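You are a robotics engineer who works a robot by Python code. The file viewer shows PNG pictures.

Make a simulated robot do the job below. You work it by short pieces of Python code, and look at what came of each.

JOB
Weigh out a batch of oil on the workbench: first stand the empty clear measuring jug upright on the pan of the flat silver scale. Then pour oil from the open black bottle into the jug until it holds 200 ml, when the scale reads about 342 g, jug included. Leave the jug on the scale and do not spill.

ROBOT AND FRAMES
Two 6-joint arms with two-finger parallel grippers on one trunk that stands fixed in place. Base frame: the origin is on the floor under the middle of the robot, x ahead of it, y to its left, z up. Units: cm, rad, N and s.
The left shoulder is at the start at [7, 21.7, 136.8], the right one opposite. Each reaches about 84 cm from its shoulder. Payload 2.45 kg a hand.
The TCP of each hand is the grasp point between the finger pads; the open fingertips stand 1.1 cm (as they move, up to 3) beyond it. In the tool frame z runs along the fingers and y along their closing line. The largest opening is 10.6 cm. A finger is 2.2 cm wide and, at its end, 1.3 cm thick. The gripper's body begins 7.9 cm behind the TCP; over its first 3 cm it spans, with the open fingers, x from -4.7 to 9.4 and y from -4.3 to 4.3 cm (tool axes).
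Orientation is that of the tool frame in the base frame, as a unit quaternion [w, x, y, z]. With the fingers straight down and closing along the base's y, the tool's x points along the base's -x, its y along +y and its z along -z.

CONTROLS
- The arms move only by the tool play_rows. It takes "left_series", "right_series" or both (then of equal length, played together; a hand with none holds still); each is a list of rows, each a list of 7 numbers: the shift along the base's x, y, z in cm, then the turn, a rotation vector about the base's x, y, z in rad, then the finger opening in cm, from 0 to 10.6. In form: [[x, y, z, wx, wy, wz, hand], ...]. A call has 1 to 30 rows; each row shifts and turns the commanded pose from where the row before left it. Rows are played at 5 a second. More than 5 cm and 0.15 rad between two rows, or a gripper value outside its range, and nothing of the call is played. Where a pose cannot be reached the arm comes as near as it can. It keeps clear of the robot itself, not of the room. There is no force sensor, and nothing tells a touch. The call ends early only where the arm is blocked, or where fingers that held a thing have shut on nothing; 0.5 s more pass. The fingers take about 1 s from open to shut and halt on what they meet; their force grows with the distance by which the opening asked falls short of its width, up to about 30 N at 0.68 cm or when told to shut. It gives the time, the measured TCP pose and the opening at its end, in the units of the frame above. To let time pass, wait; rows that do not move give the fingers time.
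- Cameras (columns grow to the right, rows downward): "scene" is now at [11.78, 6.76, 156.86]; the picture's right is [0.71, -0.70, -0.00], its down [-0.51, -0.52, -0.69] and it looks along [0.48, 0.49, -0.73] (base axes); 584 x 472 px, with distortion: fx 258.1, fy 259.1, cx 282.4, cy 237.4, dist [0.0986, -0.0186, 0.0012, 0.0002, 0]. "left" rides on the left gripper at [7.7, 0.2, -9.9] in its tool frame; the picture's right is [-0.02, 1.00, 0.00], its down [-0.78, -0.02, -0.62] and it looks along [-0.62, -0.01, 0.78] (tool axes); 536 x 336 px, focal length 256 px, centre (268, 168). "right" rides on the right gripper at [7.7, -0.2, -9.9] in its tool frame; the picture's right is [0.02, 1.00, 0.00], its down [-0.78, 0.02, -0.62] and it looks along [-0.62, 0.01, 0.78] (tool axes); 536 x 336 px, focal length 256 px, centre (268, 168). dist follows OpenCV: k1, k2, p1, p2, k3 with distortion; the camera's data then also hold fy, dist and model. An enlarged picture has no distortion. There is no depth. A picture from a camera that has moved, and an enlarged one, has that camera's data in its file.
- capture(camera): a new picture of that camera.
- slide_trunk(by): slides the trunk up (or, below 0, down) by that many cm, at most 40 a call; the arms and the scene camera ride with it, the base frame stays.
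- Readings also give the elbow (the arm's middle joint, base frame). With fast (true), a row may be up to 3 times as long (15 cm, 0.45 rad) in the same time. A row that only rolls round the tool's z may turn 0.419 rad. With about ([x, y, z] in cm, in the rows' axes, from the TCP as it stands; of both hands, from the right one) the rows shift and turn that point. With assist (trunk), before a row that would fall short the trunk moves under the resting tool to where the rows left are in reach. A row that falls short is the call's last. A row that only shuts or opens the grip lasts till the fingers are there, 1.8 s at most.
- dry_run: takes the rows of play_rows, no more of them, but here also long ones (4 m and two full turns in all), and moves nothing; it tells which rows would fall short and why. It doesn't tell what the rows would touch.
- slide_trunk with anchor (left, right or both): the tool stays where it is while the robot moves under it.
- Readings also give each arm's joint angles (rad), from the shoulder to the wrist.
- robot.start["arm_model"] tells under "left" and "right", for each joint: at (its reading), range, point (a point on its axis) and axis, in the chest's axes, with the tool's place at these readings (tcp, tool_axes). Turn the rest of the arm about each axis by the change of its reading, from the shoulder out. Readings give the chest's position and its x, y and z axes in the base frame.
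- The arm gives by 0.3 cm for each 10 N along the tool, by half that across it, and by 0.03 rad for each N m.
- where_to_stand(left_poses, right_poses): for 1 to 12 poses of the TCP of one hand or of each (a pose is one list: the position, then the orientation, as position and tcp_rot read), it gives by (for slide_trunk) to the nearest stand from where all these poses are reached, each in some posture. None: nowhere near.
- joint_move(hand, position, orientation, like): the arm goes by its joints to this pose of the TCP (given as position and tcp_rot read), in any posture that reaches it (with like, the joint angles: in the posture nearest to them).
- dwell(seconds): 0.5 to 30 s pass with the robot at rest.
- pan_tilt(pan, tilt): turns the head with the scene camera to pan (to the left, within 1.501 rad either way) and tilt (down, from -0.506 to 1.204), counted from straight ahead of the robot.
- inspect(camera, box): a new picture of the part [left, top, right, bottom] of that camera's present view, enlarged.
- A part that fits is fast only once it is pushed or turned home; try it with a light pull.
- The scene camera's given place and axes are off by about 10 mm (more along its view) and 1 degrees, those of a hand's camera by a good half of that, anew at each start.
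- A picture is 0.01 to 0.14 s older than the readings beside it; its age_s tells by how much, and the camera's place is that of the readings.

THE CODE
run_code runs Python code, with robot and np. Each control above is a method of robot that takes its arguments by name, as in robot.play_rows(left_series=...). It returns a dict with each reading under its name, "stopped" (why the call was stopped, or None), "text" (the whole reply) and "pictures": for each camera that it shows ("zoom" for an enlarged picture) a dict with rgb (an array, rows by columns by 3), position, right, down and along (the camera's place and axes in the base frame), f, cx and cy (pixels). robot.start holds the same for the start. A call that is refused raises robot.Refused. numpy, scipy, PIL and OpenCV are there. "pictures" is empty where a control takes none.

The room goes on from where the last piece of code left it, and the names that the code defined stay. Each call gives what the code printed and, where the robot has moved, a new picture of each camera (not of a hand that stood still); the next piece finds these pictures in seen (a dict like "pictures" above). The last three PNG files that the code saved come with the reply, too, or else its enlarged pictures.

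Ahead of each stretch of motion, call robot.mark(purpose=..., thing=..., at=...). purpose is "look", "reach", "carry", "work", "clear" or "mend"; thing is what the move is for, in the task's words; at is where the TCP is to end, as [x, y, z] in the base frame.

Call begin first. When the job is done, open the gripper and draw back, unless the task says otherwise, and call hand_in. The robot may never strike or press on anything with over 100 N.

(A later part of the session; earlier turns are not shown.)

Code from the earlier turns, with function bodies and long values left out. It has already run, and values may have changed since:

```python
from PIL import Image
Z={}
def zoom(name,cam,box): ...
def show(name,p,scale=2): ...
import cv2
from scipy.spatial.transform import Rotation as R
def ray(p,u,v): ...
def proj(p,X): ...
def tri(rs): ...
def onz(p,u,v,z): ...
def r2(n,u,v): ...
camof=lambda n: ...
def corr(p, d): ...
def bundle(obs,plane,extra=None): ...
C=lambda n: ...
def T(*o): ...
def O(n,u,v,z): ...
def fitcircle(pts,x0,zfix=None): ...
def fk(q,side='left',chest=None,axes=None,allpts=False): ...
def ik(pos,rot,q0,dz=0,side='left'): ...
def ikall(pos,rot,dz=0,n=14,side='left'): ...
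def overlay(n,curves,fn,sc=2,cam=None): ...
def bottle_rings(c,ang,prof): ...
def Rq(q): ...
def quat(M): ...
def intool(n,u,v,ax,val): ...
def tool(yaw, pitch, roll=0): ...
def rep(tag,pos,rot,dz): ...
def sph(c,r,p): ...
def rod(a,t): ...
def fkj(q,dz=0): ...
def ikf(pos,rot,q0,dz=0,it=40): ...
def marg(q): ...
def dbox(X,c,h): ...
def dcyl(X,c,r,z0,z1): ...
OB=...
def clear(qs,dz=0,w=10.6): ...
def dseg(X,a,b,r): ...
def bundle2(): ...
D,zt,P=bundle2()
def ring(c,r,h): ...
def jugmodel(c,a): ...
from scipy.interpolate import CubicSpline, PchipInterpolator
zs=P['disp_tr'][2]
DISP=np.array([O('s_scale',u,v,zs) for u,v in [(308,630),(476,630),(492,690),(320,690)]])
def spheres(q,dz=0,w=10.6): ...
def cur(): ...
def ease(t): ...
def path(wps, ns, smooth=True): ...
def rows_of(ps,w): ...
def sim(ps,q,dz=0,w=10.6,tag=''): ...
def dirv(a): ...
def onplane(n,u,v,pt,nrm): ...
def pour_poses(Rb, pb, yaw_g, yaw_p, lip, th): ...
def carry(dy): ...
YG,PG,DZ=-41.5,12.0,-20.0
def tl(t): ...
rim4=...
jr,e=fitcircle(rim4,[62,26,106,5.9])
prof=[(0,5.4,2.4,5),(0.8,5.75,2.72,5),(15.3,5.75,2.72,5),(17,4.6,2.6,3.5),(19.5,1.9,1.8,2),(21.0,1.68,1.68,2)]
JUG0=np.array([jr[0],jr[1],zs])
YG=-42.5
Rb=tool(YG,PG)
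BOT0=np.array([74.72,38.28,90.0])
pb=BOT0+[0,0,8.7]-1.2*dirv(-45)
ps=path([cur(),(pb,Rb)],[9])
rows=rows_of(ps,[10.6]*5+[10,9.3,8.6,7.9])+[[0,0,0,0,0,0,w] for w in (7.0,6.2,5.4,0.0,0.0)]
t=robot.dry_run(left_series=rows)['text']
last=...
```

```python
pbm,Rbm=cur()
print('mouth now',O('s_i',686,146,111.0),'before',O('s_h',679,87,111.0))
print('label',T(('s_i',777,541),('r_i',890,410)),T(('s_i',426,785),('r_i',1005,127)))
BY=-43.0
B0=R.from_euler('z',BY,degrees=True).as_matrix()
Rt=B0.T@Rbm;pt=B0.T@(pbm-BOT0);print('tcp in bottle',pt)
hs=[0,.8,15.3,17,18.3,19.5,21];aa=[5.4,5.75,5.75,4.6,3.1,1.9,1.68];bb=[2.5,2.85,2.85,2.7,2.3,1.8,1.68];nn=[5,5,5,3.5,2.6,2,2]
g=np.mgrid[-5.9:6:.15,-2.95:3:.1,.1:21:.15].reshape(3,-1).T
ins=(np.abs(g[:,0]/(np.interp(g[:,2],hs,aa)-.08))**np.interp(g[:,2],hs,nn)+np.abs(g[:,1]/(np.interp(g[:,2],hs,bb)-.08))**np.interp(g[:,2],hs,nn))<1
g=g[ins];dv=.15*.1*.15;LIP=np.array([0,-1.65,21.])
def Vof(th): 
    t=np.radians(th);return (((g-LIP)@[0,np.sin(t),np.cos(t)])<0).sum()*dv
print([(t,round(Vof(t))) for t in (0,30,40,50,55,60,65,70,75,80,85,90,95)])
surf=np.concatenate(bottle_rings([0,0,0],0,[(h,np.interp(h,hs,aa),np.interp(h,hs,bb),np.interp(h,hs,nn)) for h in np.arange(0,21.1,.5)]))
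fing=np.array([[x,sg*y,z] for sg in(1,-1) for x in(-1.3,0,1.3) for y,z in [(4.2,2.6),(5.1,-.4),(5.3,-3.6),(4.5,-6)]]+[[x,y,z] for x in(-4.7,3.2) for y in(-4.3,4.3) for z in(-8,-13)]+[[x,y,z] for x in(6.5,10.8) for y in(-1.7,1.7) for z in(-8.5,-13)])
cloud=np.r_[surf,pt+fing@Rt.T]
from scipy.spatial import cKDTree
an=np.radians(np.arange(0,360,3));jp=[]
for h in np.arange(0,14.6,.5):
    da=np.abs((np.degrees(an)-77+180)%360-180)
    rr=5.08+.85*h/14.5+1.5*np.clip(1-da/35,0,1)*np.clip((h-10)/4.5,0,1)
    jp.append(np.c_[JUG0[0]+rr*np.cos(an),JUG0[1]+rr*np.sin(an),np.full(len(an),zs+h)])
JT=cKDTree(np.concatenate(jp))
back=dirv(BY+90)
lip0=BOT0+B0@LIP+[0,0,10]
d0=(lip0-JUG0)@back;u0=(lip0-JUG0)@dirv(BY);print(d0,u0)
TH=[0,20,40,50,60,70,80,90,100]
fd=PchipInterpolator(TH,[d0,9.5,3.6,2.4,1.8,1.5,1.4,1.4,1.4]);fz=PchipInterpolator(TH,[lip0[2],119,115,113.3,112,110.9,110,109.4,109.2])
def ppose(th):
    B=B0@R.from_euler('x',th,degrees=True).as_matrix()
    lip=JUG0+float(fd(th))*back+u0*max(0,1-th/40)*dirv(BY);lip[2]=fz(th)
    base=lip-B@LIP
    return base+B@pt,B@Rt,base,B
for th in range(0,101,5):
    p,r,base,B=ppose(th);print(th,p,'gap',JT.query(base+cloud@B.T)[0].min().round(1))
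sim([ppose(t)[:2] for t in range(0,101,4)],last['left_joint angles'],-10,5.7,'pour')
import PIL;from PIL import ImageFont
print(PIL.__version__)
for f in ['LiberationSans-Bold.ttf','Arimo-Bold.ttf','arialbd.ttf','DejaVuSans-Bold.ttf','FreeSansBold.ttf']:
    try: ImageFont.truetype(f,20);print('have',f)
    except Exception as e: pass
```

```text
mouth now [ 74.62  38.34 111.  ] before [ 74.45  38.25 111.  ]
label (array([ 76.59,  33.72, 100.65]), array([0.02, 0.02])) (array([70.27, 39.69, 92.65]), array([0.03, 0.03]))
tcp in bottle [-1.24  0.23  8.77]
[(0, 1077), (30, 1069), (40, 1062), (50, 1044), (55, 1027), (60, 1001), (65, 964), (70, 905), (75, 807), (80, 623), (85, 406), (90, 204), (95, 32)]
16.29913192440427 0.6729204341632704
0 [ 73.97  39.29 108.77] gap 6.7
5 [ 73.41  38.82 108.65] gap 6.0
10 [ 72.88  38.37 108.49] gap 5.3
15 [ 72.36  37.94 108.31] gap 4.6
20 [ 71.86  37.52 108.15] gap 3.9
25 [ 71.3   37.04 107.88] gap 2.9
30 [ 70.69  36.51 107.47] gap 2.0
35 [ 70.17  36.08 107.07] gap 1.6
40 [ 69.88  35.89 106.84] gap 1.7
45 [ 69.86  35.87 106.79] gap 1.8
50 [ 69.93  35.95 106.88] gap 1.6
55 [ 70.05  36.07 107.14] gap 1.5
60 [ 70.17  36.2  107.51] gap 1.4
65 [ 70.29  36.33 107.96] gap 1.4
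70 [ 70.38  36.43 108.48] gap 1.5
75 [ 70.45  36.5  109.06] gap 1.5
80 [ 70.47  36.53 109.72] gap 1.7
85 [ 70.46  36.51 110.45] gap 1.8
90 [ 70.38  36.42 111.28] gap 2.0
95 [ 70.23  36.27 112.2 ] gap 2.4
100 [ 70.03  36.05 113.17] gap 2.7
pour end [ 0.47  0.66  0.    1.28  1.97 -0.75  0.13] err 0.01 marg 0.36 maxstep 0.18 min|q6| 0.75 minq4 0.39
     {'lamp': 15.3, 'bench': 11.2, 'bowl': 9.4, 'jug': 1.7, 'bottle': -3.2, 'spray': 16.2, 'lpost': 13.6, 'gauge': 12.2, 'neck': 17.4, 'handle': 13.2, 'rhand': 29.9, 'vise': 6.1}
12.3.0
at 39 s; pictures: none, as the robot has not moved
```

```python
from PIL import ImageDraw
import time
def rect(p):
    c=corr(p,D['scene']);uv=proj(c,DISP)-.5
    H=cv2.getPerspectiveTransform(uv.astype(np.float32),np.float32([[30,30],[330,30],[330,150],[30,150]]))
    return cv2.warpPerspective(p['rgb'],H,(360,180),flags=cv2.INTER_CUBIC)
def norm(a):
    a=cv2.GaussianBlur(cv2.resize(a.astype(np.float32),(20,28),interpolation=cv2.INTER_AREA),(0,0),.8).ravel();a-=a.mean();return a/np.linalg.norm(a)
def glyphs(im):
    gr=im[:,:,1].astype(np.float32);bg=np.percentile(gr[40:140,40:320],70);fg=np.percentile(gr[40:140,40:320],4)
    k=np.clip((bg-gr)/(bg-fg),0,1)
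    n,lab,st,_=cv2.connectedComponentsWithStats((k>.55).astype(np.uint8),connectivity=4)
    bs=sorted([tuple(b[:4]) for b in st[1:] if 45<b[3]<100 and 20<b[2]<65 and 25<b[0]<300])
    return [norm(k[y:y+h,x:x+w]) for x,y,w,h in bs[:-1]]
TP=[]
ft=ImageFont.load_default(120)
for dg in '0123456789':
    for sw in (2,3,4):
        im=Image.new('L',(160,180),0);ImageDraw.Draw(im).text((30,10),dg,font=ft,fill=255,stroke_width=sw)
        TP.append((dg,norm(np.array(im.crop(im.getbbox()))/255)))
def ocr(im):
    out='';sc=[]
    for gl in glyphs(im):
        best={}
        for dg,t in TP: best[dg]=max(best.get(dg,-1),float(gl@t))
        o=sorted(best,key=best.get,reverse=True);out+=o[0];sc.append((round(best[o[0]],2),o[1],round(best[o[1]],2)))
    return out,sc
ims=[]
for n in ['s_scale','s_d','s_e','s_h']:
    im=rect(Z[n]);ims.append(im);print(n,ocr(im))
def learn(im,txt):
    gl=glyphs(im)
    if len(gl)==len(txt): TP.extend(zip(txt,gl))
learn(ims[1],'225');learn(ims[3],'160')
row=np.concatenate([cv2.resize(t.reshape(28,20),(72,100)) for dg,t in TP[1:30:3]],1);row=((row-row.min())/np.ptp(row)*255).astype(np.uint8)
Image.fromarray(np.concatenate([np.concatenate(ims[:2],1),np.concatenate(ims[2:],1),np.dstack([row]*3)])).save('a.png')
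```

```text
s_scale ('0', [(0.99, '9', 0.78)])
s_d ('225', [(0.85, '3', 0.51), (0.82, '3', 0.51), (0.92, '6', 0.66)])
s_e ('260', [(0.34, '7', 0.27), (0.89, '5', 0.83), (0.98, '9', 0.77)])
s_h ('260', [(0.31, '7', 0.27), (0.89, '5', 0.84), (0.98, '6', 0.75)])
at 39 s; pictures: a.png
```

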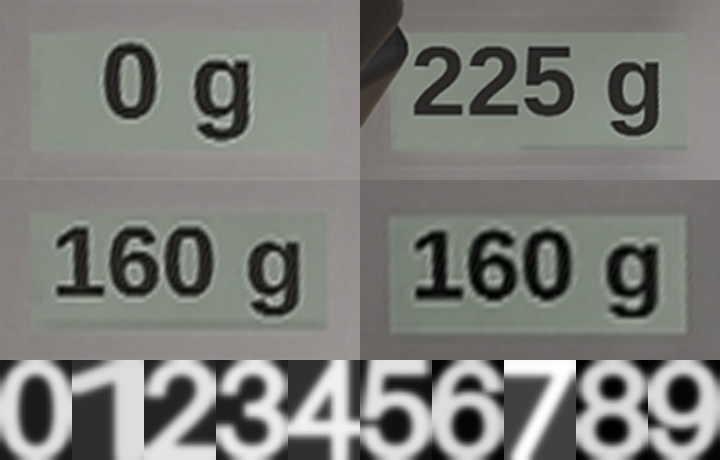

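```python
robot.mark(purpose='carry',thing='black bottle of oil',at=ppose(40)[0].tolist())
last=robot.slide_trunk(by=10);print(last['text'])
zoom('s_k','scene',[300,90,430,290]);zoom('l_k','left',[0,0,536,336])
def held():
    p,r=cur();B=r@Rt.T;return p-B@pt,B
def bmodel():
    base,B=held()
    return [base+c@B.T for c in bottle_rings([0,0,0],0,[(h,np.interp(h,hs,aa),np.interp(h,hs,bb),np.interp(h,hs,nn)) for h in (0,15.3,21)])]
overlay('s_k',bmodel()+jugmodel(JUG0,-102)[:2],'a')
Image.fromarray(np.concatenate([Z['l_i']['rgb'],Z['l_k']['rgb']],1)).save('b.png')
```

```text
clock: 41.2
left_position: [74.19, 39.3, 108.36]
left_tcp_rot: [0.23, 0.725, -0.283, 0.584]
left_gripper_width: 5.69
left_joint angles: [1.014, 0.564, 0.0, 0.494, 1.632, -1.244, 1.651]
left_elbow: [29.81, 37.75, 115.94]
right_position: [60.94, 1.99, 126.24]
right_tcp_rot: [-0.003, 0.0, 1.0, -0.001]
right_gripper_width: 10.59
right_joint angles: [1.929, -0.387, 0.0, 0.042, 0.141, -1.946, 0.417]
right_elbow: [31.77, -10.7, 139.28]
trunk travel left (down, up): [-74.0, 20.0]
chest position: [0.72, 0.26, 126.8]
chest axes: [[1.0, 0.0, -0.0053], [0.0, 1.0, -0.0023], [0.0053, 0.0023, 1.0]]
head pan, tilt: [0.792, 0.81]
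s_k (475, 584, 3) 628.3 96.9 347.9
l_k (336, 536, 3) 255.7 268.0 168.0
at 41 s; pictures: scene, right, left, a.png, b.png
```

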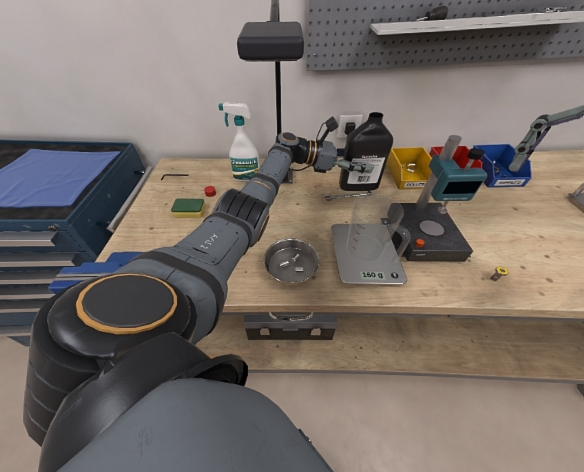

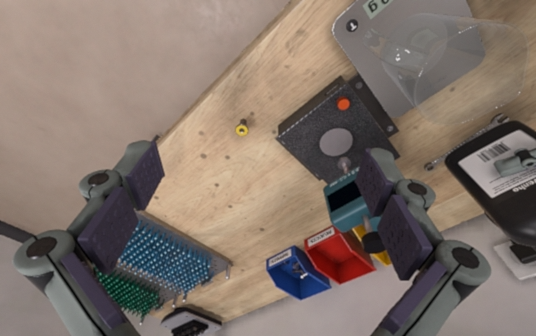

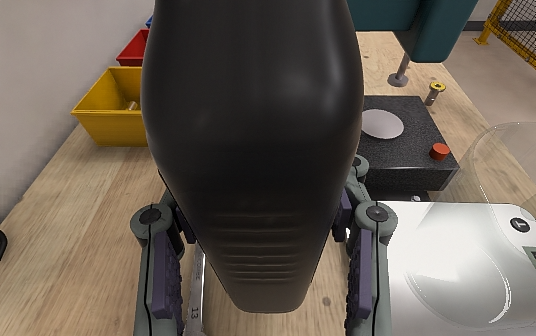

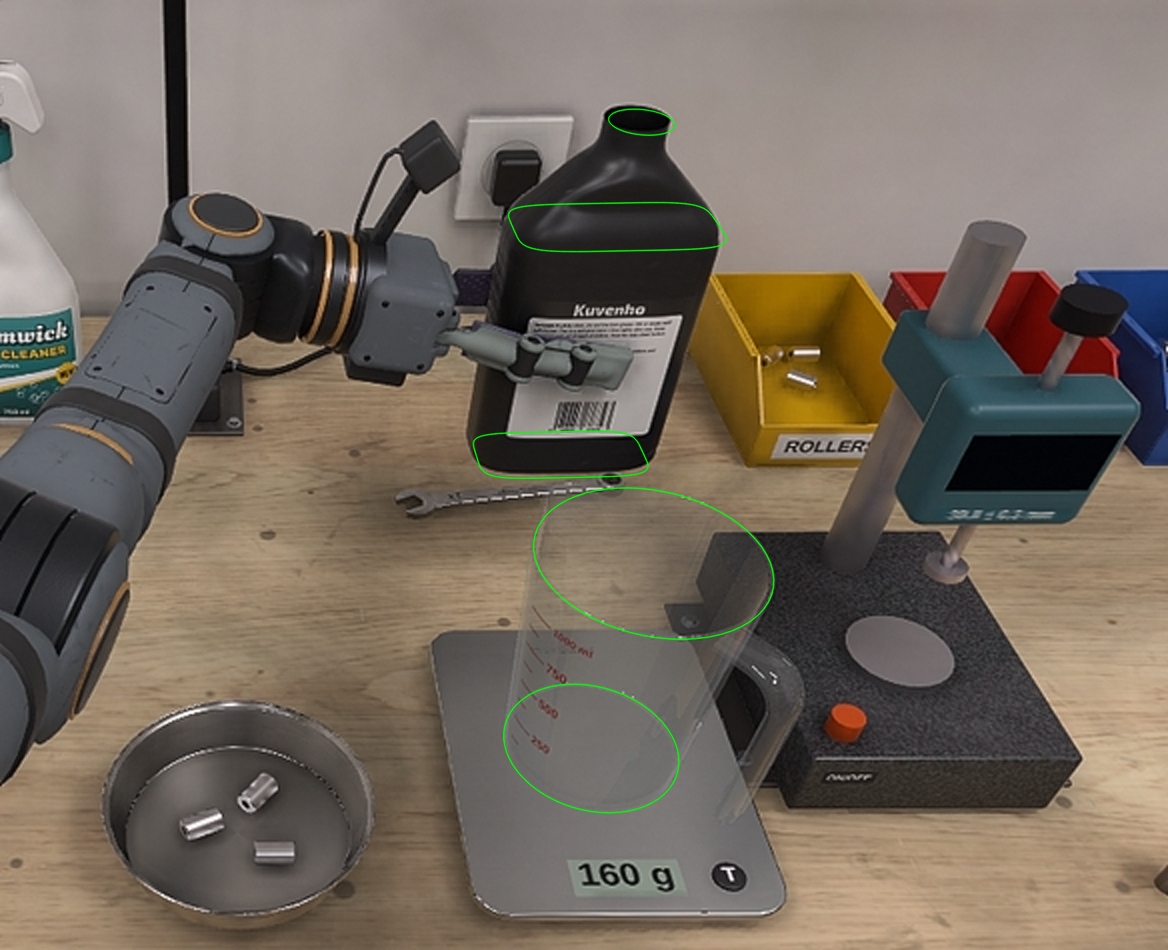

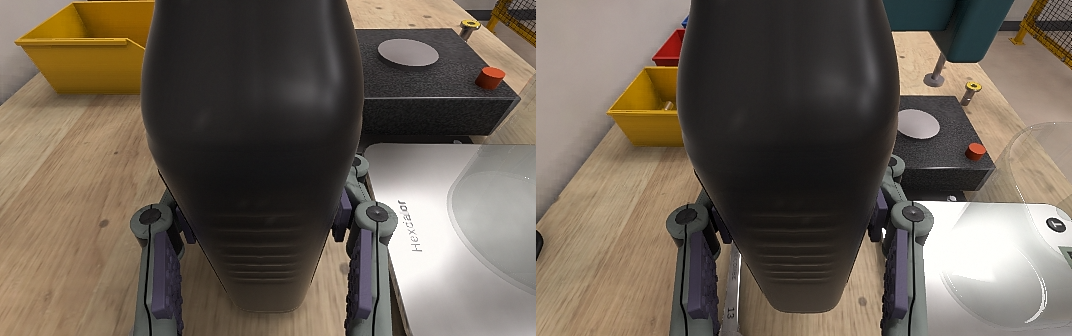

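```python
u=np.arange(21)/20;ths=52*(0.25*u+0.75*ease(u))
pc,rc=cur();off0=pc-ppose(0)[0];OFF=np.array([0,0,.25])
ps=[(ppose(t)[0]+off0*(1-min(1,t/30))+OFF*min(1,t/30),ppose(t)[1]) for t in ths]
rows=rows_of(ps,0.0)
t=robot.dry_run(left_series=rows+rows_of([ppose(t)[:2] for t in range(52,101,8)],0.0))['text'];print(t)
if 'every row' in t:
    robot.mark(purpose='work',thing='pour oil from the black bottle into the jug',at=ppose(80)[0].tolist())
    last=robot.play_rows(left_series=rows);th=52.;print(last['text'],ps[-1][0])
    zoom('s_k','scene',[300,140,430,290]);zoom('r_k','right',[300,0,536,200])
    overlay('s_k',bmodel()[2:]+jugmodel(JUG0,-102)[1:2],'a');overlay('r_k',bmodel()[2:]+jugmodel(JUG0,-102)[1:2],'b')
```

```text
every row is in reach
clock: 45.6
left_position: [69.75, 35.87, 107.37]
left_tcp_rot: [-0.11, 0.549, -0.51, 0.653]
left_gripper_width: 5.69
left_joint angles: [0.452, 0.649, 0.0, 1.251, 1.81, -0.829, 1.03]
left_elbow: [19.73, 39.39, 106.62]
right_position: [60.78, 2.03, 126.22]
right_tcp_rot: [-0.003, 0.0, 1.0, -0.001]
right_gripper_width: 10.59
right_joint angles: [1.93, -0.387, 0.0, 0.042, 0.141, -1.946, 0.417]
right_elbow: [31.77, -10.7, 139.28]
left joints allow a turn about the tool's z of: [4.014, -1.92]
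trunk travel left (down, up): [-74.0, 20.0]
chest position: [0.64, 0.1, 126.65]
chest axes: [[1.0, 0.0, -0.0044], [0.0, 1.0, -0.0021], [0.0044, 0.0021, 1.0]]
head pan, tilt: [0.792, 0.81] [ 69.98  35.99 107.21]
s_k (475, 584, 3) 828.1 34.1 307.5
r_k (336, 536, 3) 429.5 85.8 282.2
at 46 s; pictures: scene, left, a.png, b.png
```

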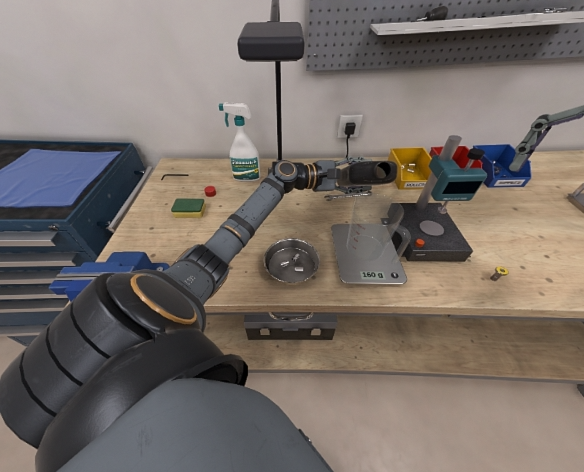

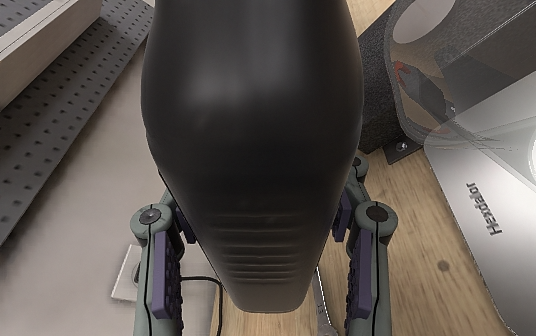

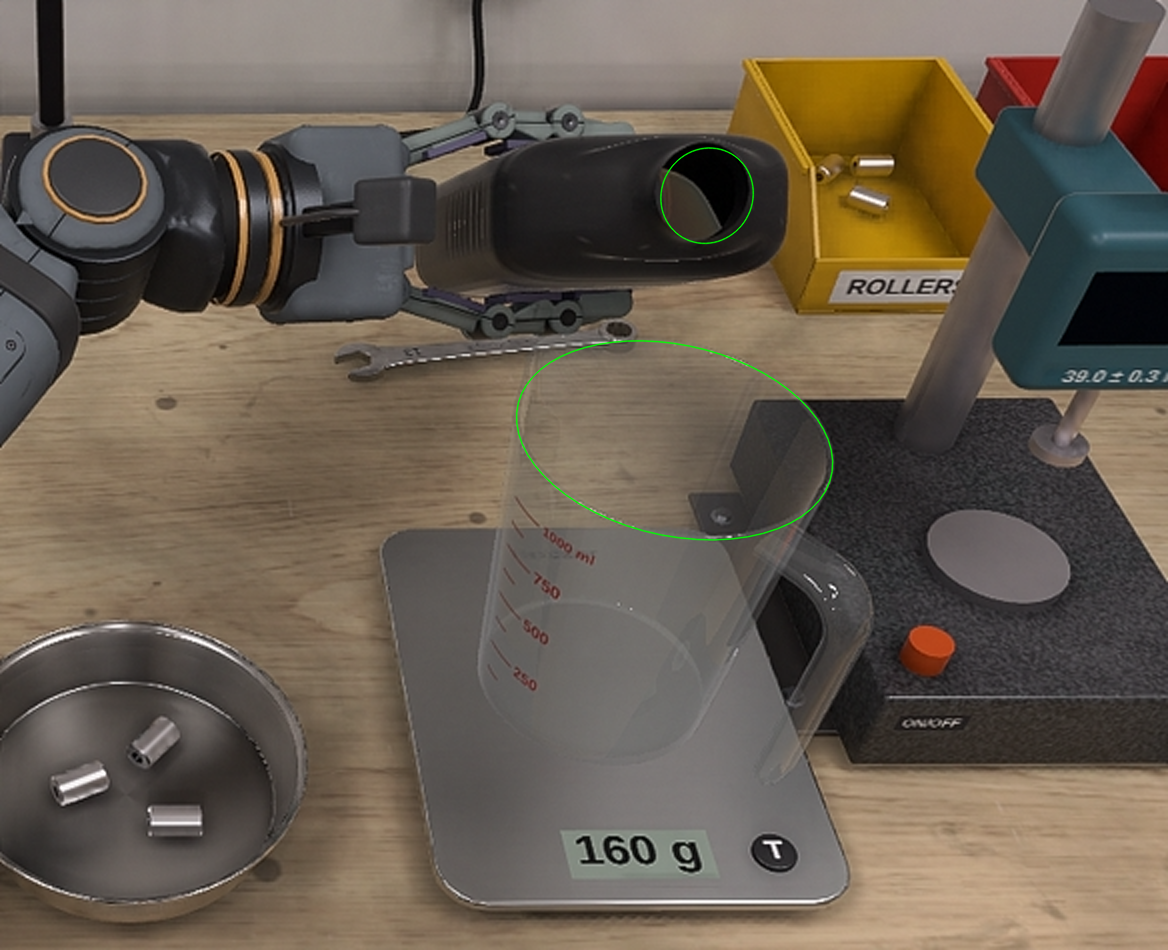

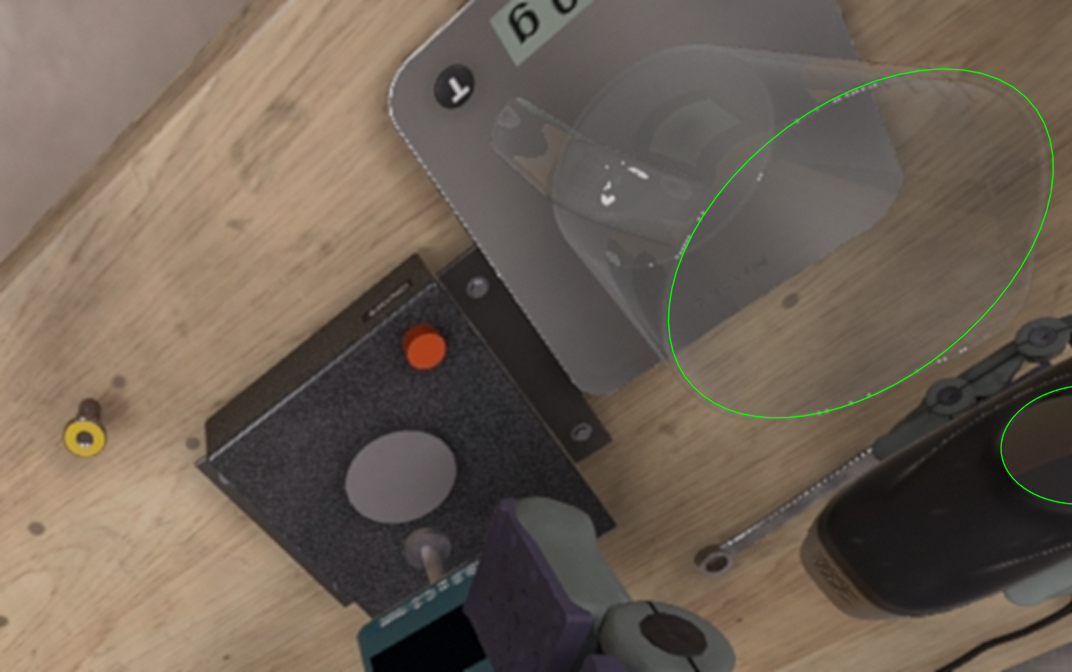

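```python
def inside(x):
    if x[2]>21: return True
    if x[2]<0: return False
    n=np.interp(x[2],hs,nn);return abs(x[0]/np.interp(x[2],hs,aa))**n+abs(x[1]/np.interp(x[2],hs,bb))**n<1
def level(n,u,v):
    base,B=held();o,d=ray(C(n),u/2,v/2)
    for t in np.arange(20,90,.05):
        x=B.T@(o+t*d-base)
        if not inside(x): break
    z=(o+t*d)[2];return x,round(z-(base+B@LIP)[2],2),round((((g@B.T)[:,2]+base[2])<z).sum()*dv)
for a in [('s_k',719,225),('s_k',695,190),('s_k',675,175),('r_k',1012,475),('r_k',1065,458)]: print(a,level(*a))
base,B=held();print('lip',base+B@LIP-JUG0)
show('a',zoom('s_m','scene',[350,150,420,205]))
BOX=[325,160,425,290]
t0=time.time();r=robot.inspect(camera='scene',box=BOX);t1=time.time();print(ocr(rect(r['pictures']['zoom'])),t1-t0,time.time()-t1,r.keys())
```

```text
('s_k', 719, 225) (array([ 5.75, -0.07,  8.04]), np.float64(-6.77), 473)
('s_k', 695, 190) (array([5.66, 1.71, 5.46]), np.float64(-6.97), 453)
('s_k', 675, 175) (array([5.04, 2.48, 4.65]), np.float64(-6.86), 464)
('r_k', 1012, 475) (array([-3.19, -0.42, -0.  ]), np.float64(-12.01), 34)
('r_k', 1065, 458) (array([-5.04,  0.  , -0.01]), np.float64(-11.69), 48)
lip [ 1.33  1.52 21.74]
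s_m (475, 584, 3) 2232.8 -575.5 744.3
('160', [(0.98, '2', 0.35), (0.98, '5', 0.84), (0.98, '9', 0.77)]) 0.4117920398712158 0.002928495407104492 dict_keys(['stopped', 'text', '3.70 times; it has an f, cx and cy of its own', 'pictures'])
at 46 s; pictures: a.png
```

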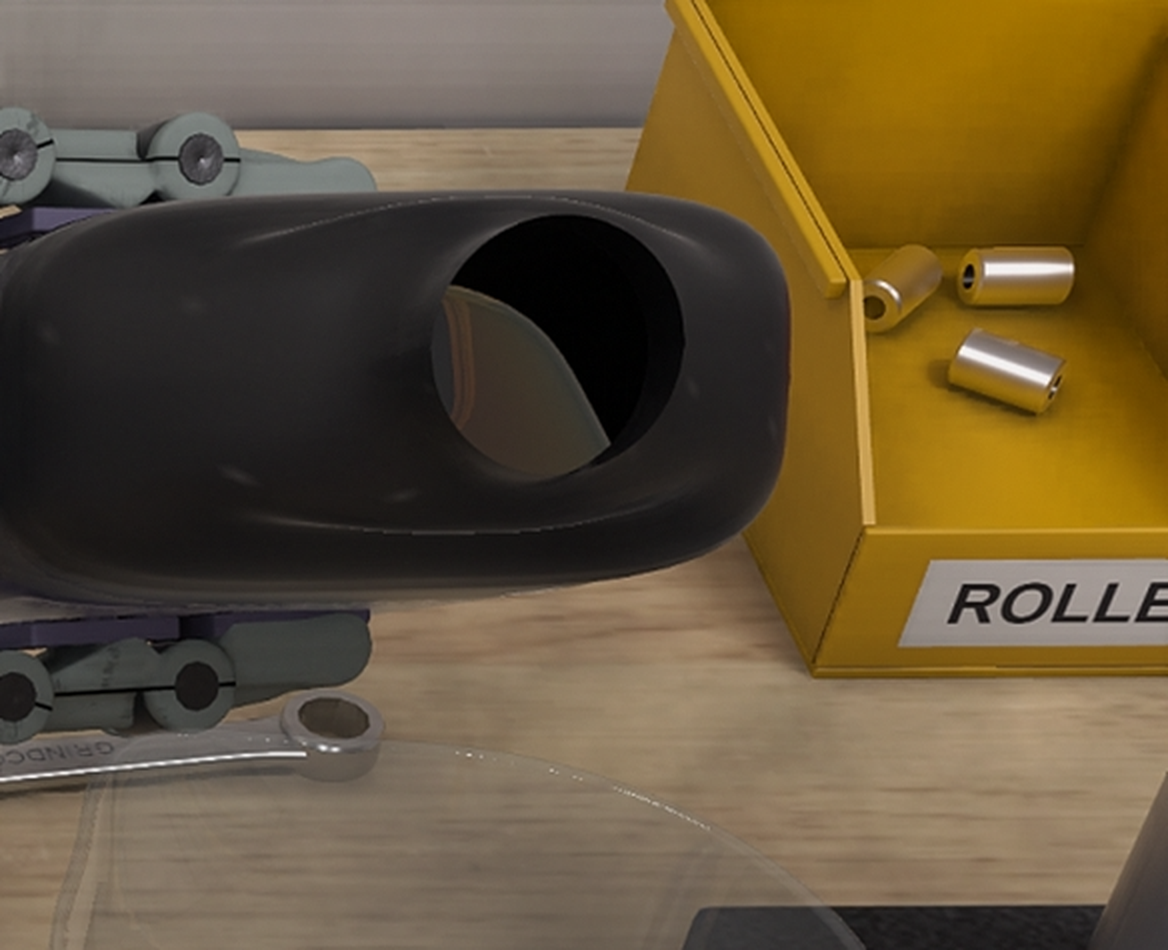

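```python
def tilt(to,n,e=True):
    global th,last
    u=np.arange(n+1)/n
    ts=th+(to-th)*((0.4*u+0.6*ease(u)) if e else u)
    last=robot.play_rows(left_series=rows_of([ppose(t)[:2] for t in ts],0.0));th=to
    if last['stopped']: print('STOP',last['stopped'])
LOG=[]
def read():
    r=robot.inspect(camera='scene',box=BOX);p=r['pictures']['zoom'];im=rect(p);t,sc=ocr(im)
    LOG.append(dict(clock=last['clock'],th=th,txt=t,sc=sc,im=im,p=p))
    return int(t) if len(t)==3 else None
def mth():
    base,B=held();return np.degrees(np.arccos(B[2,2])),base+B@LIP-JUG0
tilt(77,12);print(read(),mth(),last['left_gripper_width'])
show('a',zoom('s_m','scene',[345,160,415,225]))
zoom('r_k','right',[300,0,536,200]);overlay('r_k',bmodel()[2:]+jugmodel(JUG0,-102)[1:2],'b')
```

```text
160 (np.float64(76.84751927898455), array([ 0.62,  0.91, 19.01])) 5.69
s_m (475, 584, 3) 1915.5 -417.9 565.0
r_k (336, 536, 3) 429.5 85.8 282.2
at 48 s; pictures: scene, left, a.png, b.png
```

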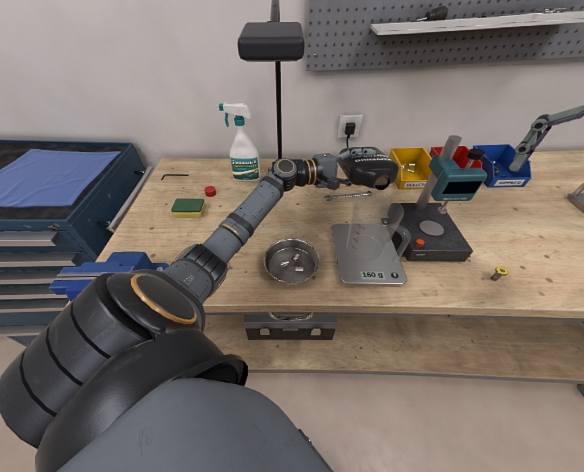

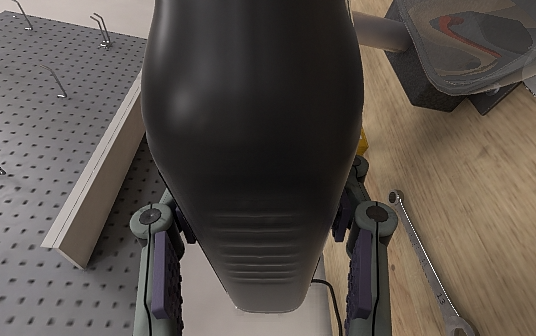

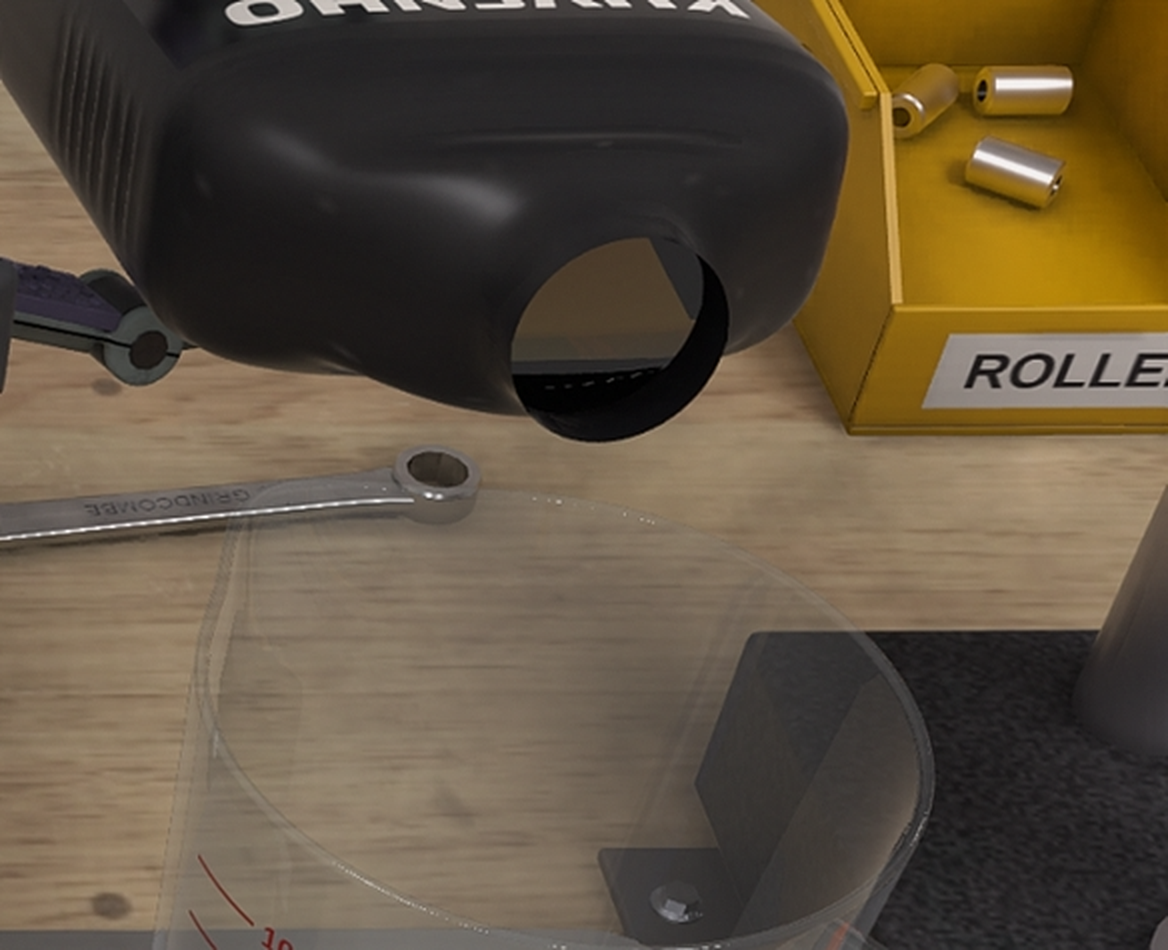

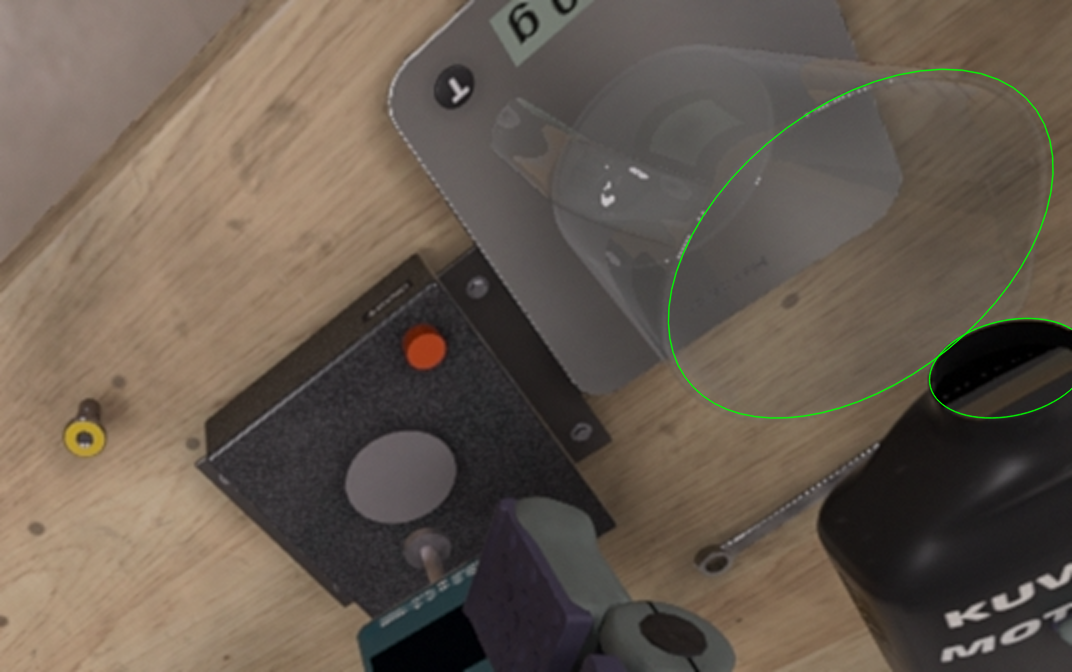

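```python
tilt(81,6);w=read();print(last['clock'],th,w)
while w==160 and th<88:
    tilt(th+1,3,False);w=read();print(last['clock'],th,w)
show('a',LOG[-1]['p'])
print(mth(),LOG[-1]['sc'])
```

```text
50.2 81 160
51.1 82 160
52.2 83 160
53.3 84 160
54.7 85 160
55.7 86 160
57.1 87 160
58.2 88 163
(np.float64(87.61005805856811), array([ 0.81,  0.95, 18.22])) [(0.98, '2', 0.35), (0.97, '5', 0.83), (0.88, '8', 0.68)]
at 58 s; pictures: scene, left, a.png
```

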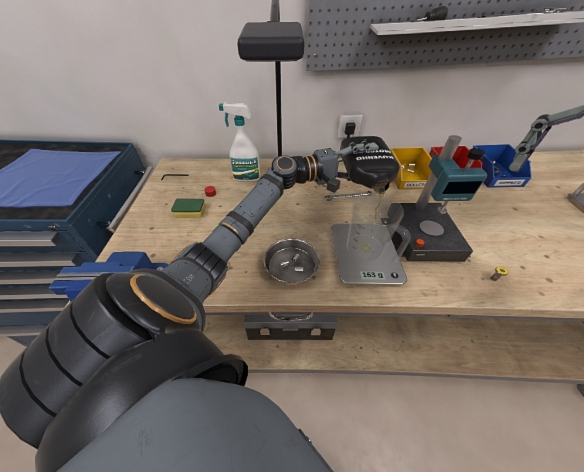

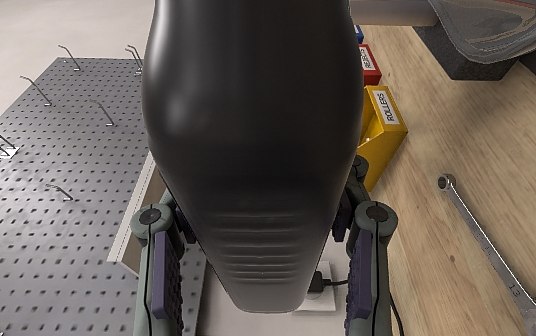

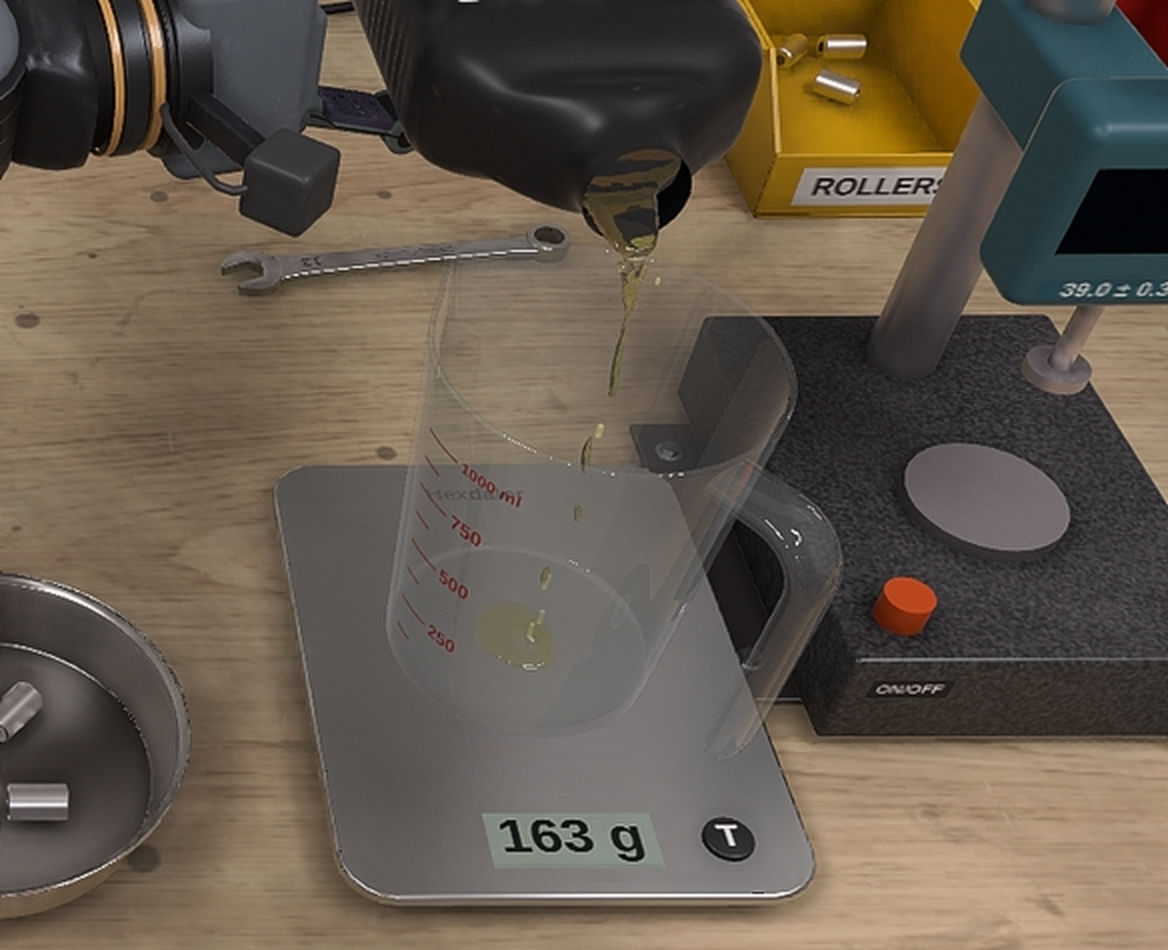

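```python
learn(LOG[-1]['im'],'163')
n0=len(LOG);wp,tp=163,last['clock']
step=0.3
for i in range(25):
    if step>0: tilt(th+step,2,False)
    else: last=robot.dwell(seconds=0.5)
    w=read();t=last['clock']
    if w is None or w<wp-3 or w>wp+70: print('odd',w);break
    rate=(w-wp)/(t-tp);wp,tp=w,t
    print(t,round(th,2),round(mth()[0],2),w,round(rate,1),LOG[-1]['sc'])
    if w+4*rate>=295: break
    step=0.45 if rate<7 else 0.3 if rate<11 else 0.15 if rate<14 else 0
ims=[l['im'][::2,::2] for l in LOG[n0:]];ims+=[ims[0]*0]*(-len(ims)%5)
Image.fromarray(np.concatenate([np.concatenate(ims[i:i+5],1) for i in range(0,len(ims),5)])).save('b.png')
show('a',LOG[-1]['p'])
```

```text
62.0 88.3 87.97 186 6.1 [(1.0, '2', 0.35), (0.94, '3', 0.75), (1.0, '5', 0.85)]
62.8 88.75 88.22 191 6.3 [(1.0, '2', 0.35), (0.9, '0', 0.69), (1.0, '2', 0.36)]
63.6 89.2 88.69 197 7.5 [(1.0, '2', 0.35), (0.91, '0', 0.69), (0.92, '2', 0.43)]
64.6 89.5 89.25 206 9.0 [(0.98, '3', 0.57), (0.98, '9', 0.77), (0.99, '5', 0.81)]
65.6 89.8 89.53 216 10.0 [(0.99, '3', 0.56), (1.0, '2', 0.35), (0.99, '5', 0.82)]
66.4 90.1 89.61 225 11.2 [(0.98, '3', 0.56), (0.98, '3', 0.57), (0.98, '6', 0.73)]
67.3 90.25 89.99 233 8.9 [(0.99, '3', 0.56), (1.0, '8', 0.7), (1.0, '8', 0.69)]
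68.4 90.55 90.09 245 10.9 [(0.98, '3', 0.56), (0.86, '6', 0.24), (0.98, '6', 0.72)]
69.3 90.85 90.53 253 8.9 [(0.99, '3', 0.56), (0.98, '6', 0.74), (0.99, '8', 0.69)]
70.2 91.15 90.68 263 11.1 [(0.98, '3', 0.55), (1.0, '5', 0.84), (0.99, '8', 0.7)]
at 70 s; pictures: scene, left, b.png, a.png
```

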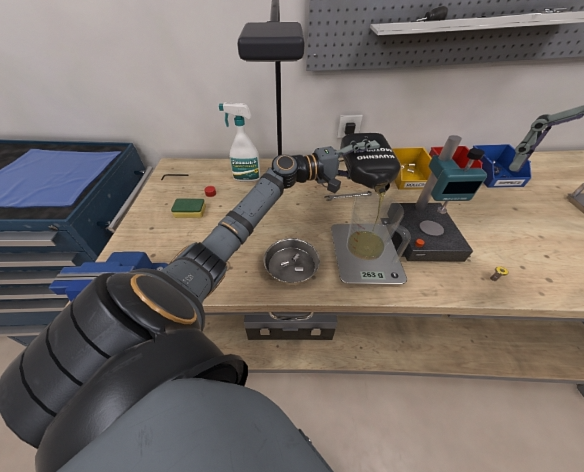

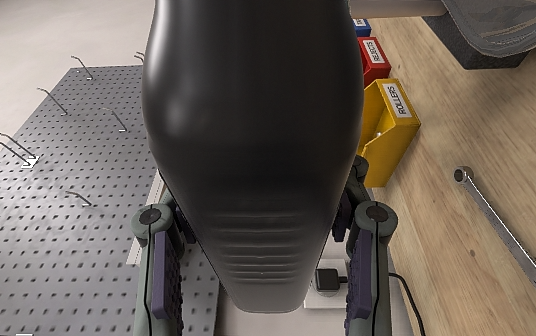

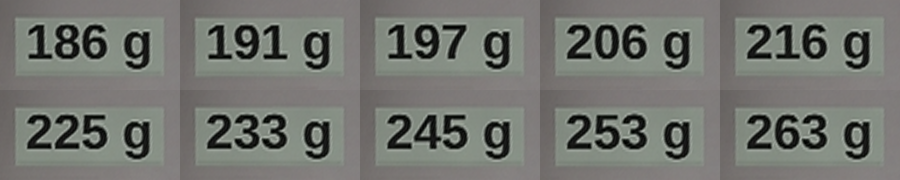

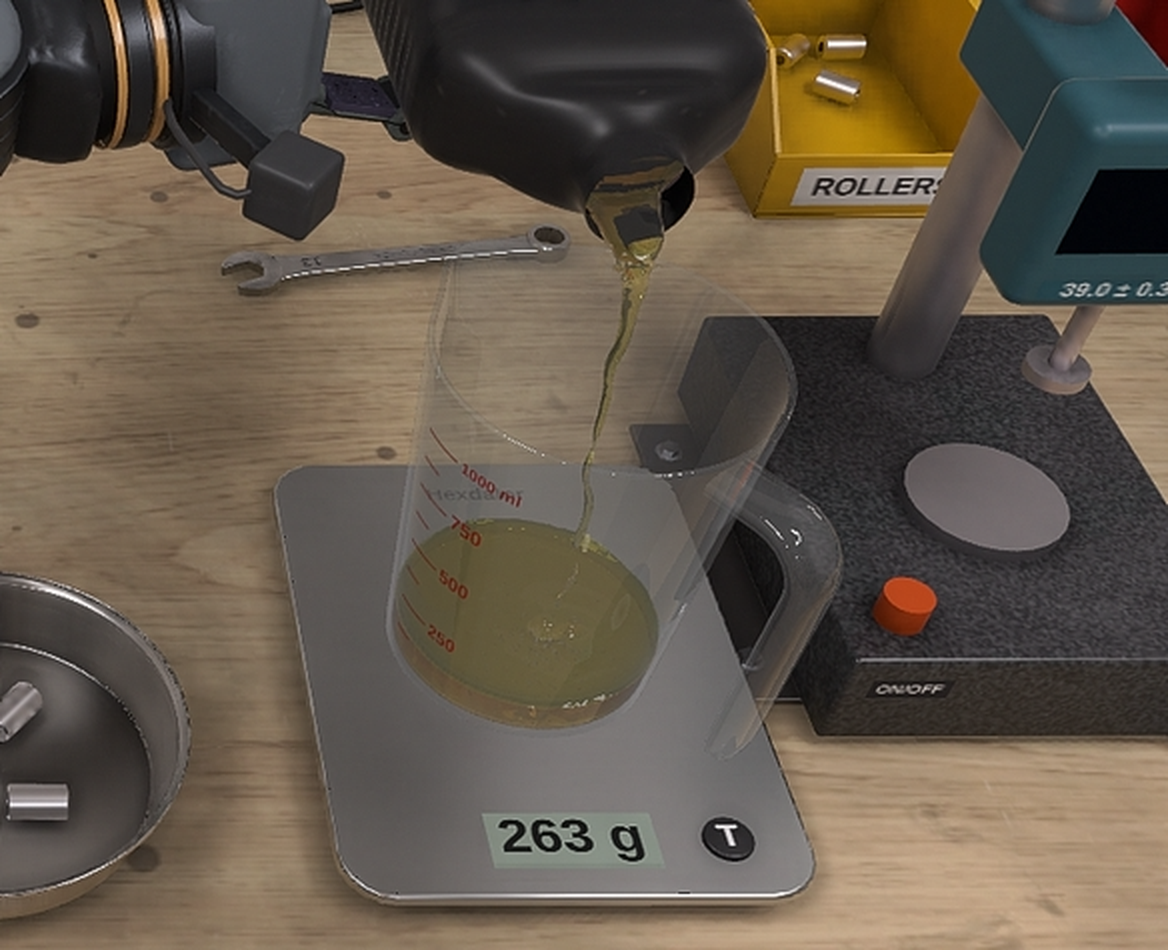

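```python
for l in LOG[n0:]: learn(l['im'],l['txt'])
n0=len(LOG);H=[(tp,wp)];step=0;msg=[]
for i in range(60):
    if step>0: tilt(th+step,1,False)
    else: last=robot.dwell(seconds=0.5)
    w=read();t=last['clock']
    if w is None or w<H[-1][1]-3: msg.append(('odd',w));break
    H.append((t,w));k=max(0,len(H)-4) if len(H)>4 else max(0,len(H)-2)
    rate=(w-H[k][1])/(t-H[k][0]);msg.append((t,round(th,2),w,round(rate,1)))
    if w+rate*2.0>=342:
        for j in range(25):
            if w is None or w+min(rate,10)*0.8>=341.7: break
            time.sleep(0.05);w=read();msg.append(w)
        break
    want=np.interp(342-w,[8,30,60],[3,5,8])
    step=0.15 if rate<want else 0
ts=th-np.array([0,3,6.5,9.5,11.5,12.5])
last=robot.play_rows(left_series=rows_of([ppose(t)[:2] for t in ts],0.0));th=ts[-1]
print(msg);print(last['clock'],read())
last=robot.dwell(seconds=1.0);print(last['clock'],read())
show('a',LOG[-1]['p'])
```

```text
[(73.7, 91.15, 296, 9.4), (74.4, 91.15, 300, 5.7), (74.8, 91.3, 303, 7.5), (75.5, 91.3, 306, 5.6), (76.1, 91.45, 310, 5.9), (76.7, 91.45, 313, 5.3), (77.4, 91.45, 316, 5.3), (78.1, 91.45, 319, 4.5), (78.7, 91.45, 320, 3.5), (79.4, 91.6, 323, 3.5), (79.8, 91.75, 324, 2.9), (80.2, 91.9, 327, 4.7), (80.9, 91.9, 330, 4.7), (81.6, 91.9, 333, 5.0), 333, 333, 334, 335, 335, 335, 336, 336, 337, 337, 338]
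84.6 340
85.8 335
at 86 s; pictures: scene, left, a.png
```

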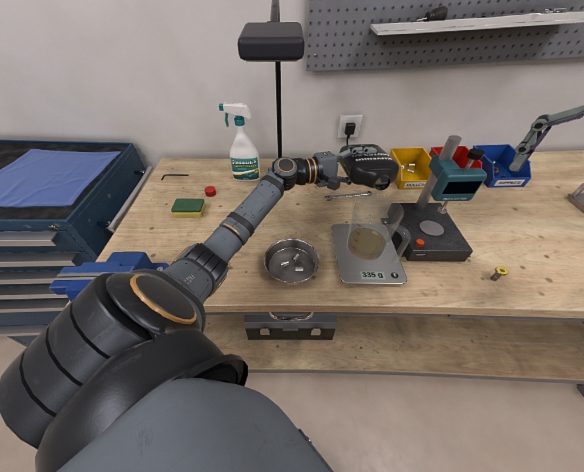

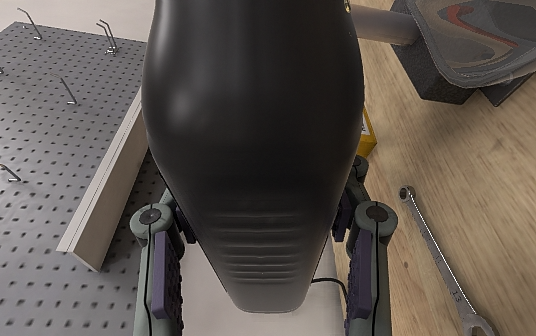

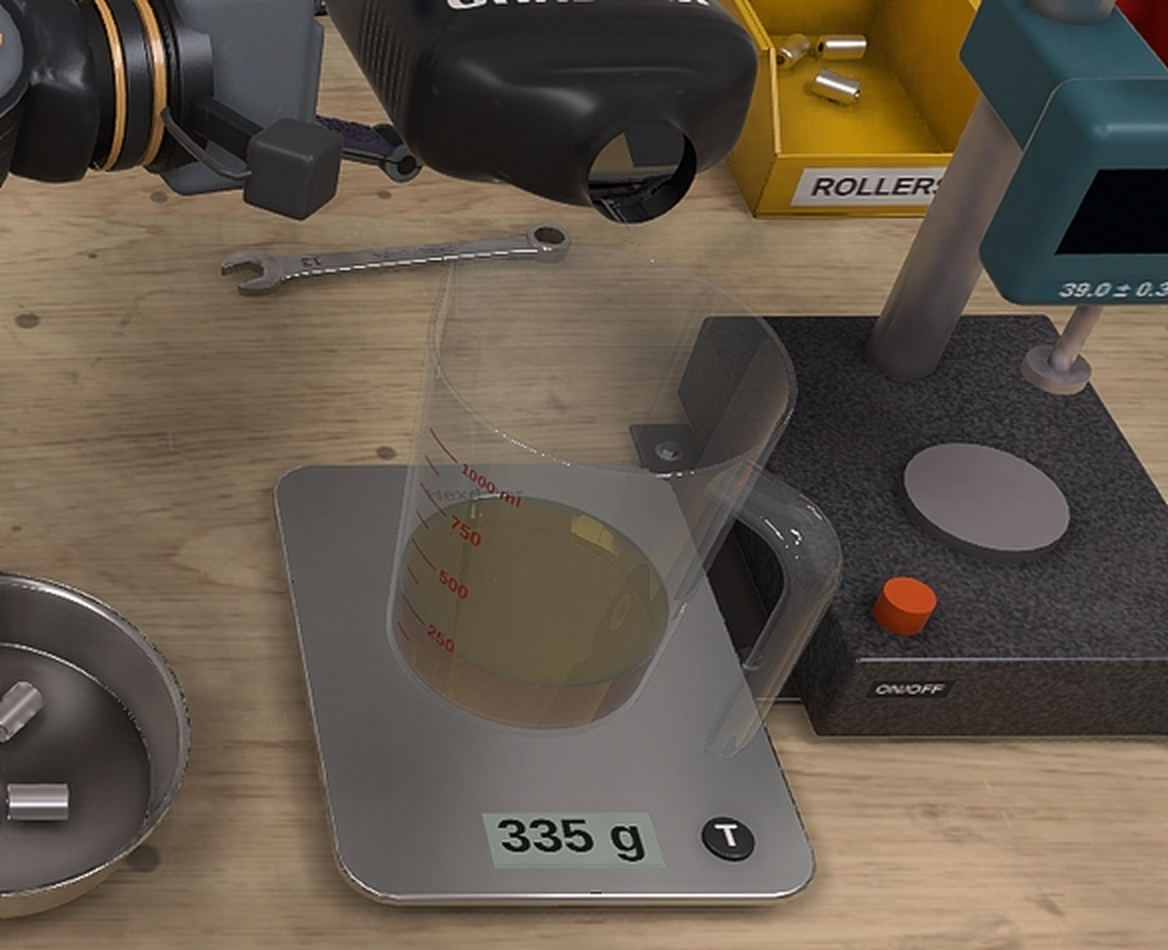

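```python
for i in range(4):
    print(last['clock'],read());last=robot.dwell(seconds=0.5)
print(last['clock'],read())
ims=[l['im'][::2,::2] for l in LOG[n0:]];ims+=[ims[0]*0]*(-len(ims)%6)
Image.fromarray(np.concatenate([np.concatenate(ims[i:i+6],1) for i in range(0,len(ims),6)])).save('b.png')
Image.fromarray(np.concatenate([LOG[-8]['p']['rgb'],LOG[-7]['p']['rgb']],1)).save('a.png')
```

```text
85.8 335
86.3 335
86.8 335
87.3 335
87.8 335
at 88 s; pictures: scene, b.png, a.png
```

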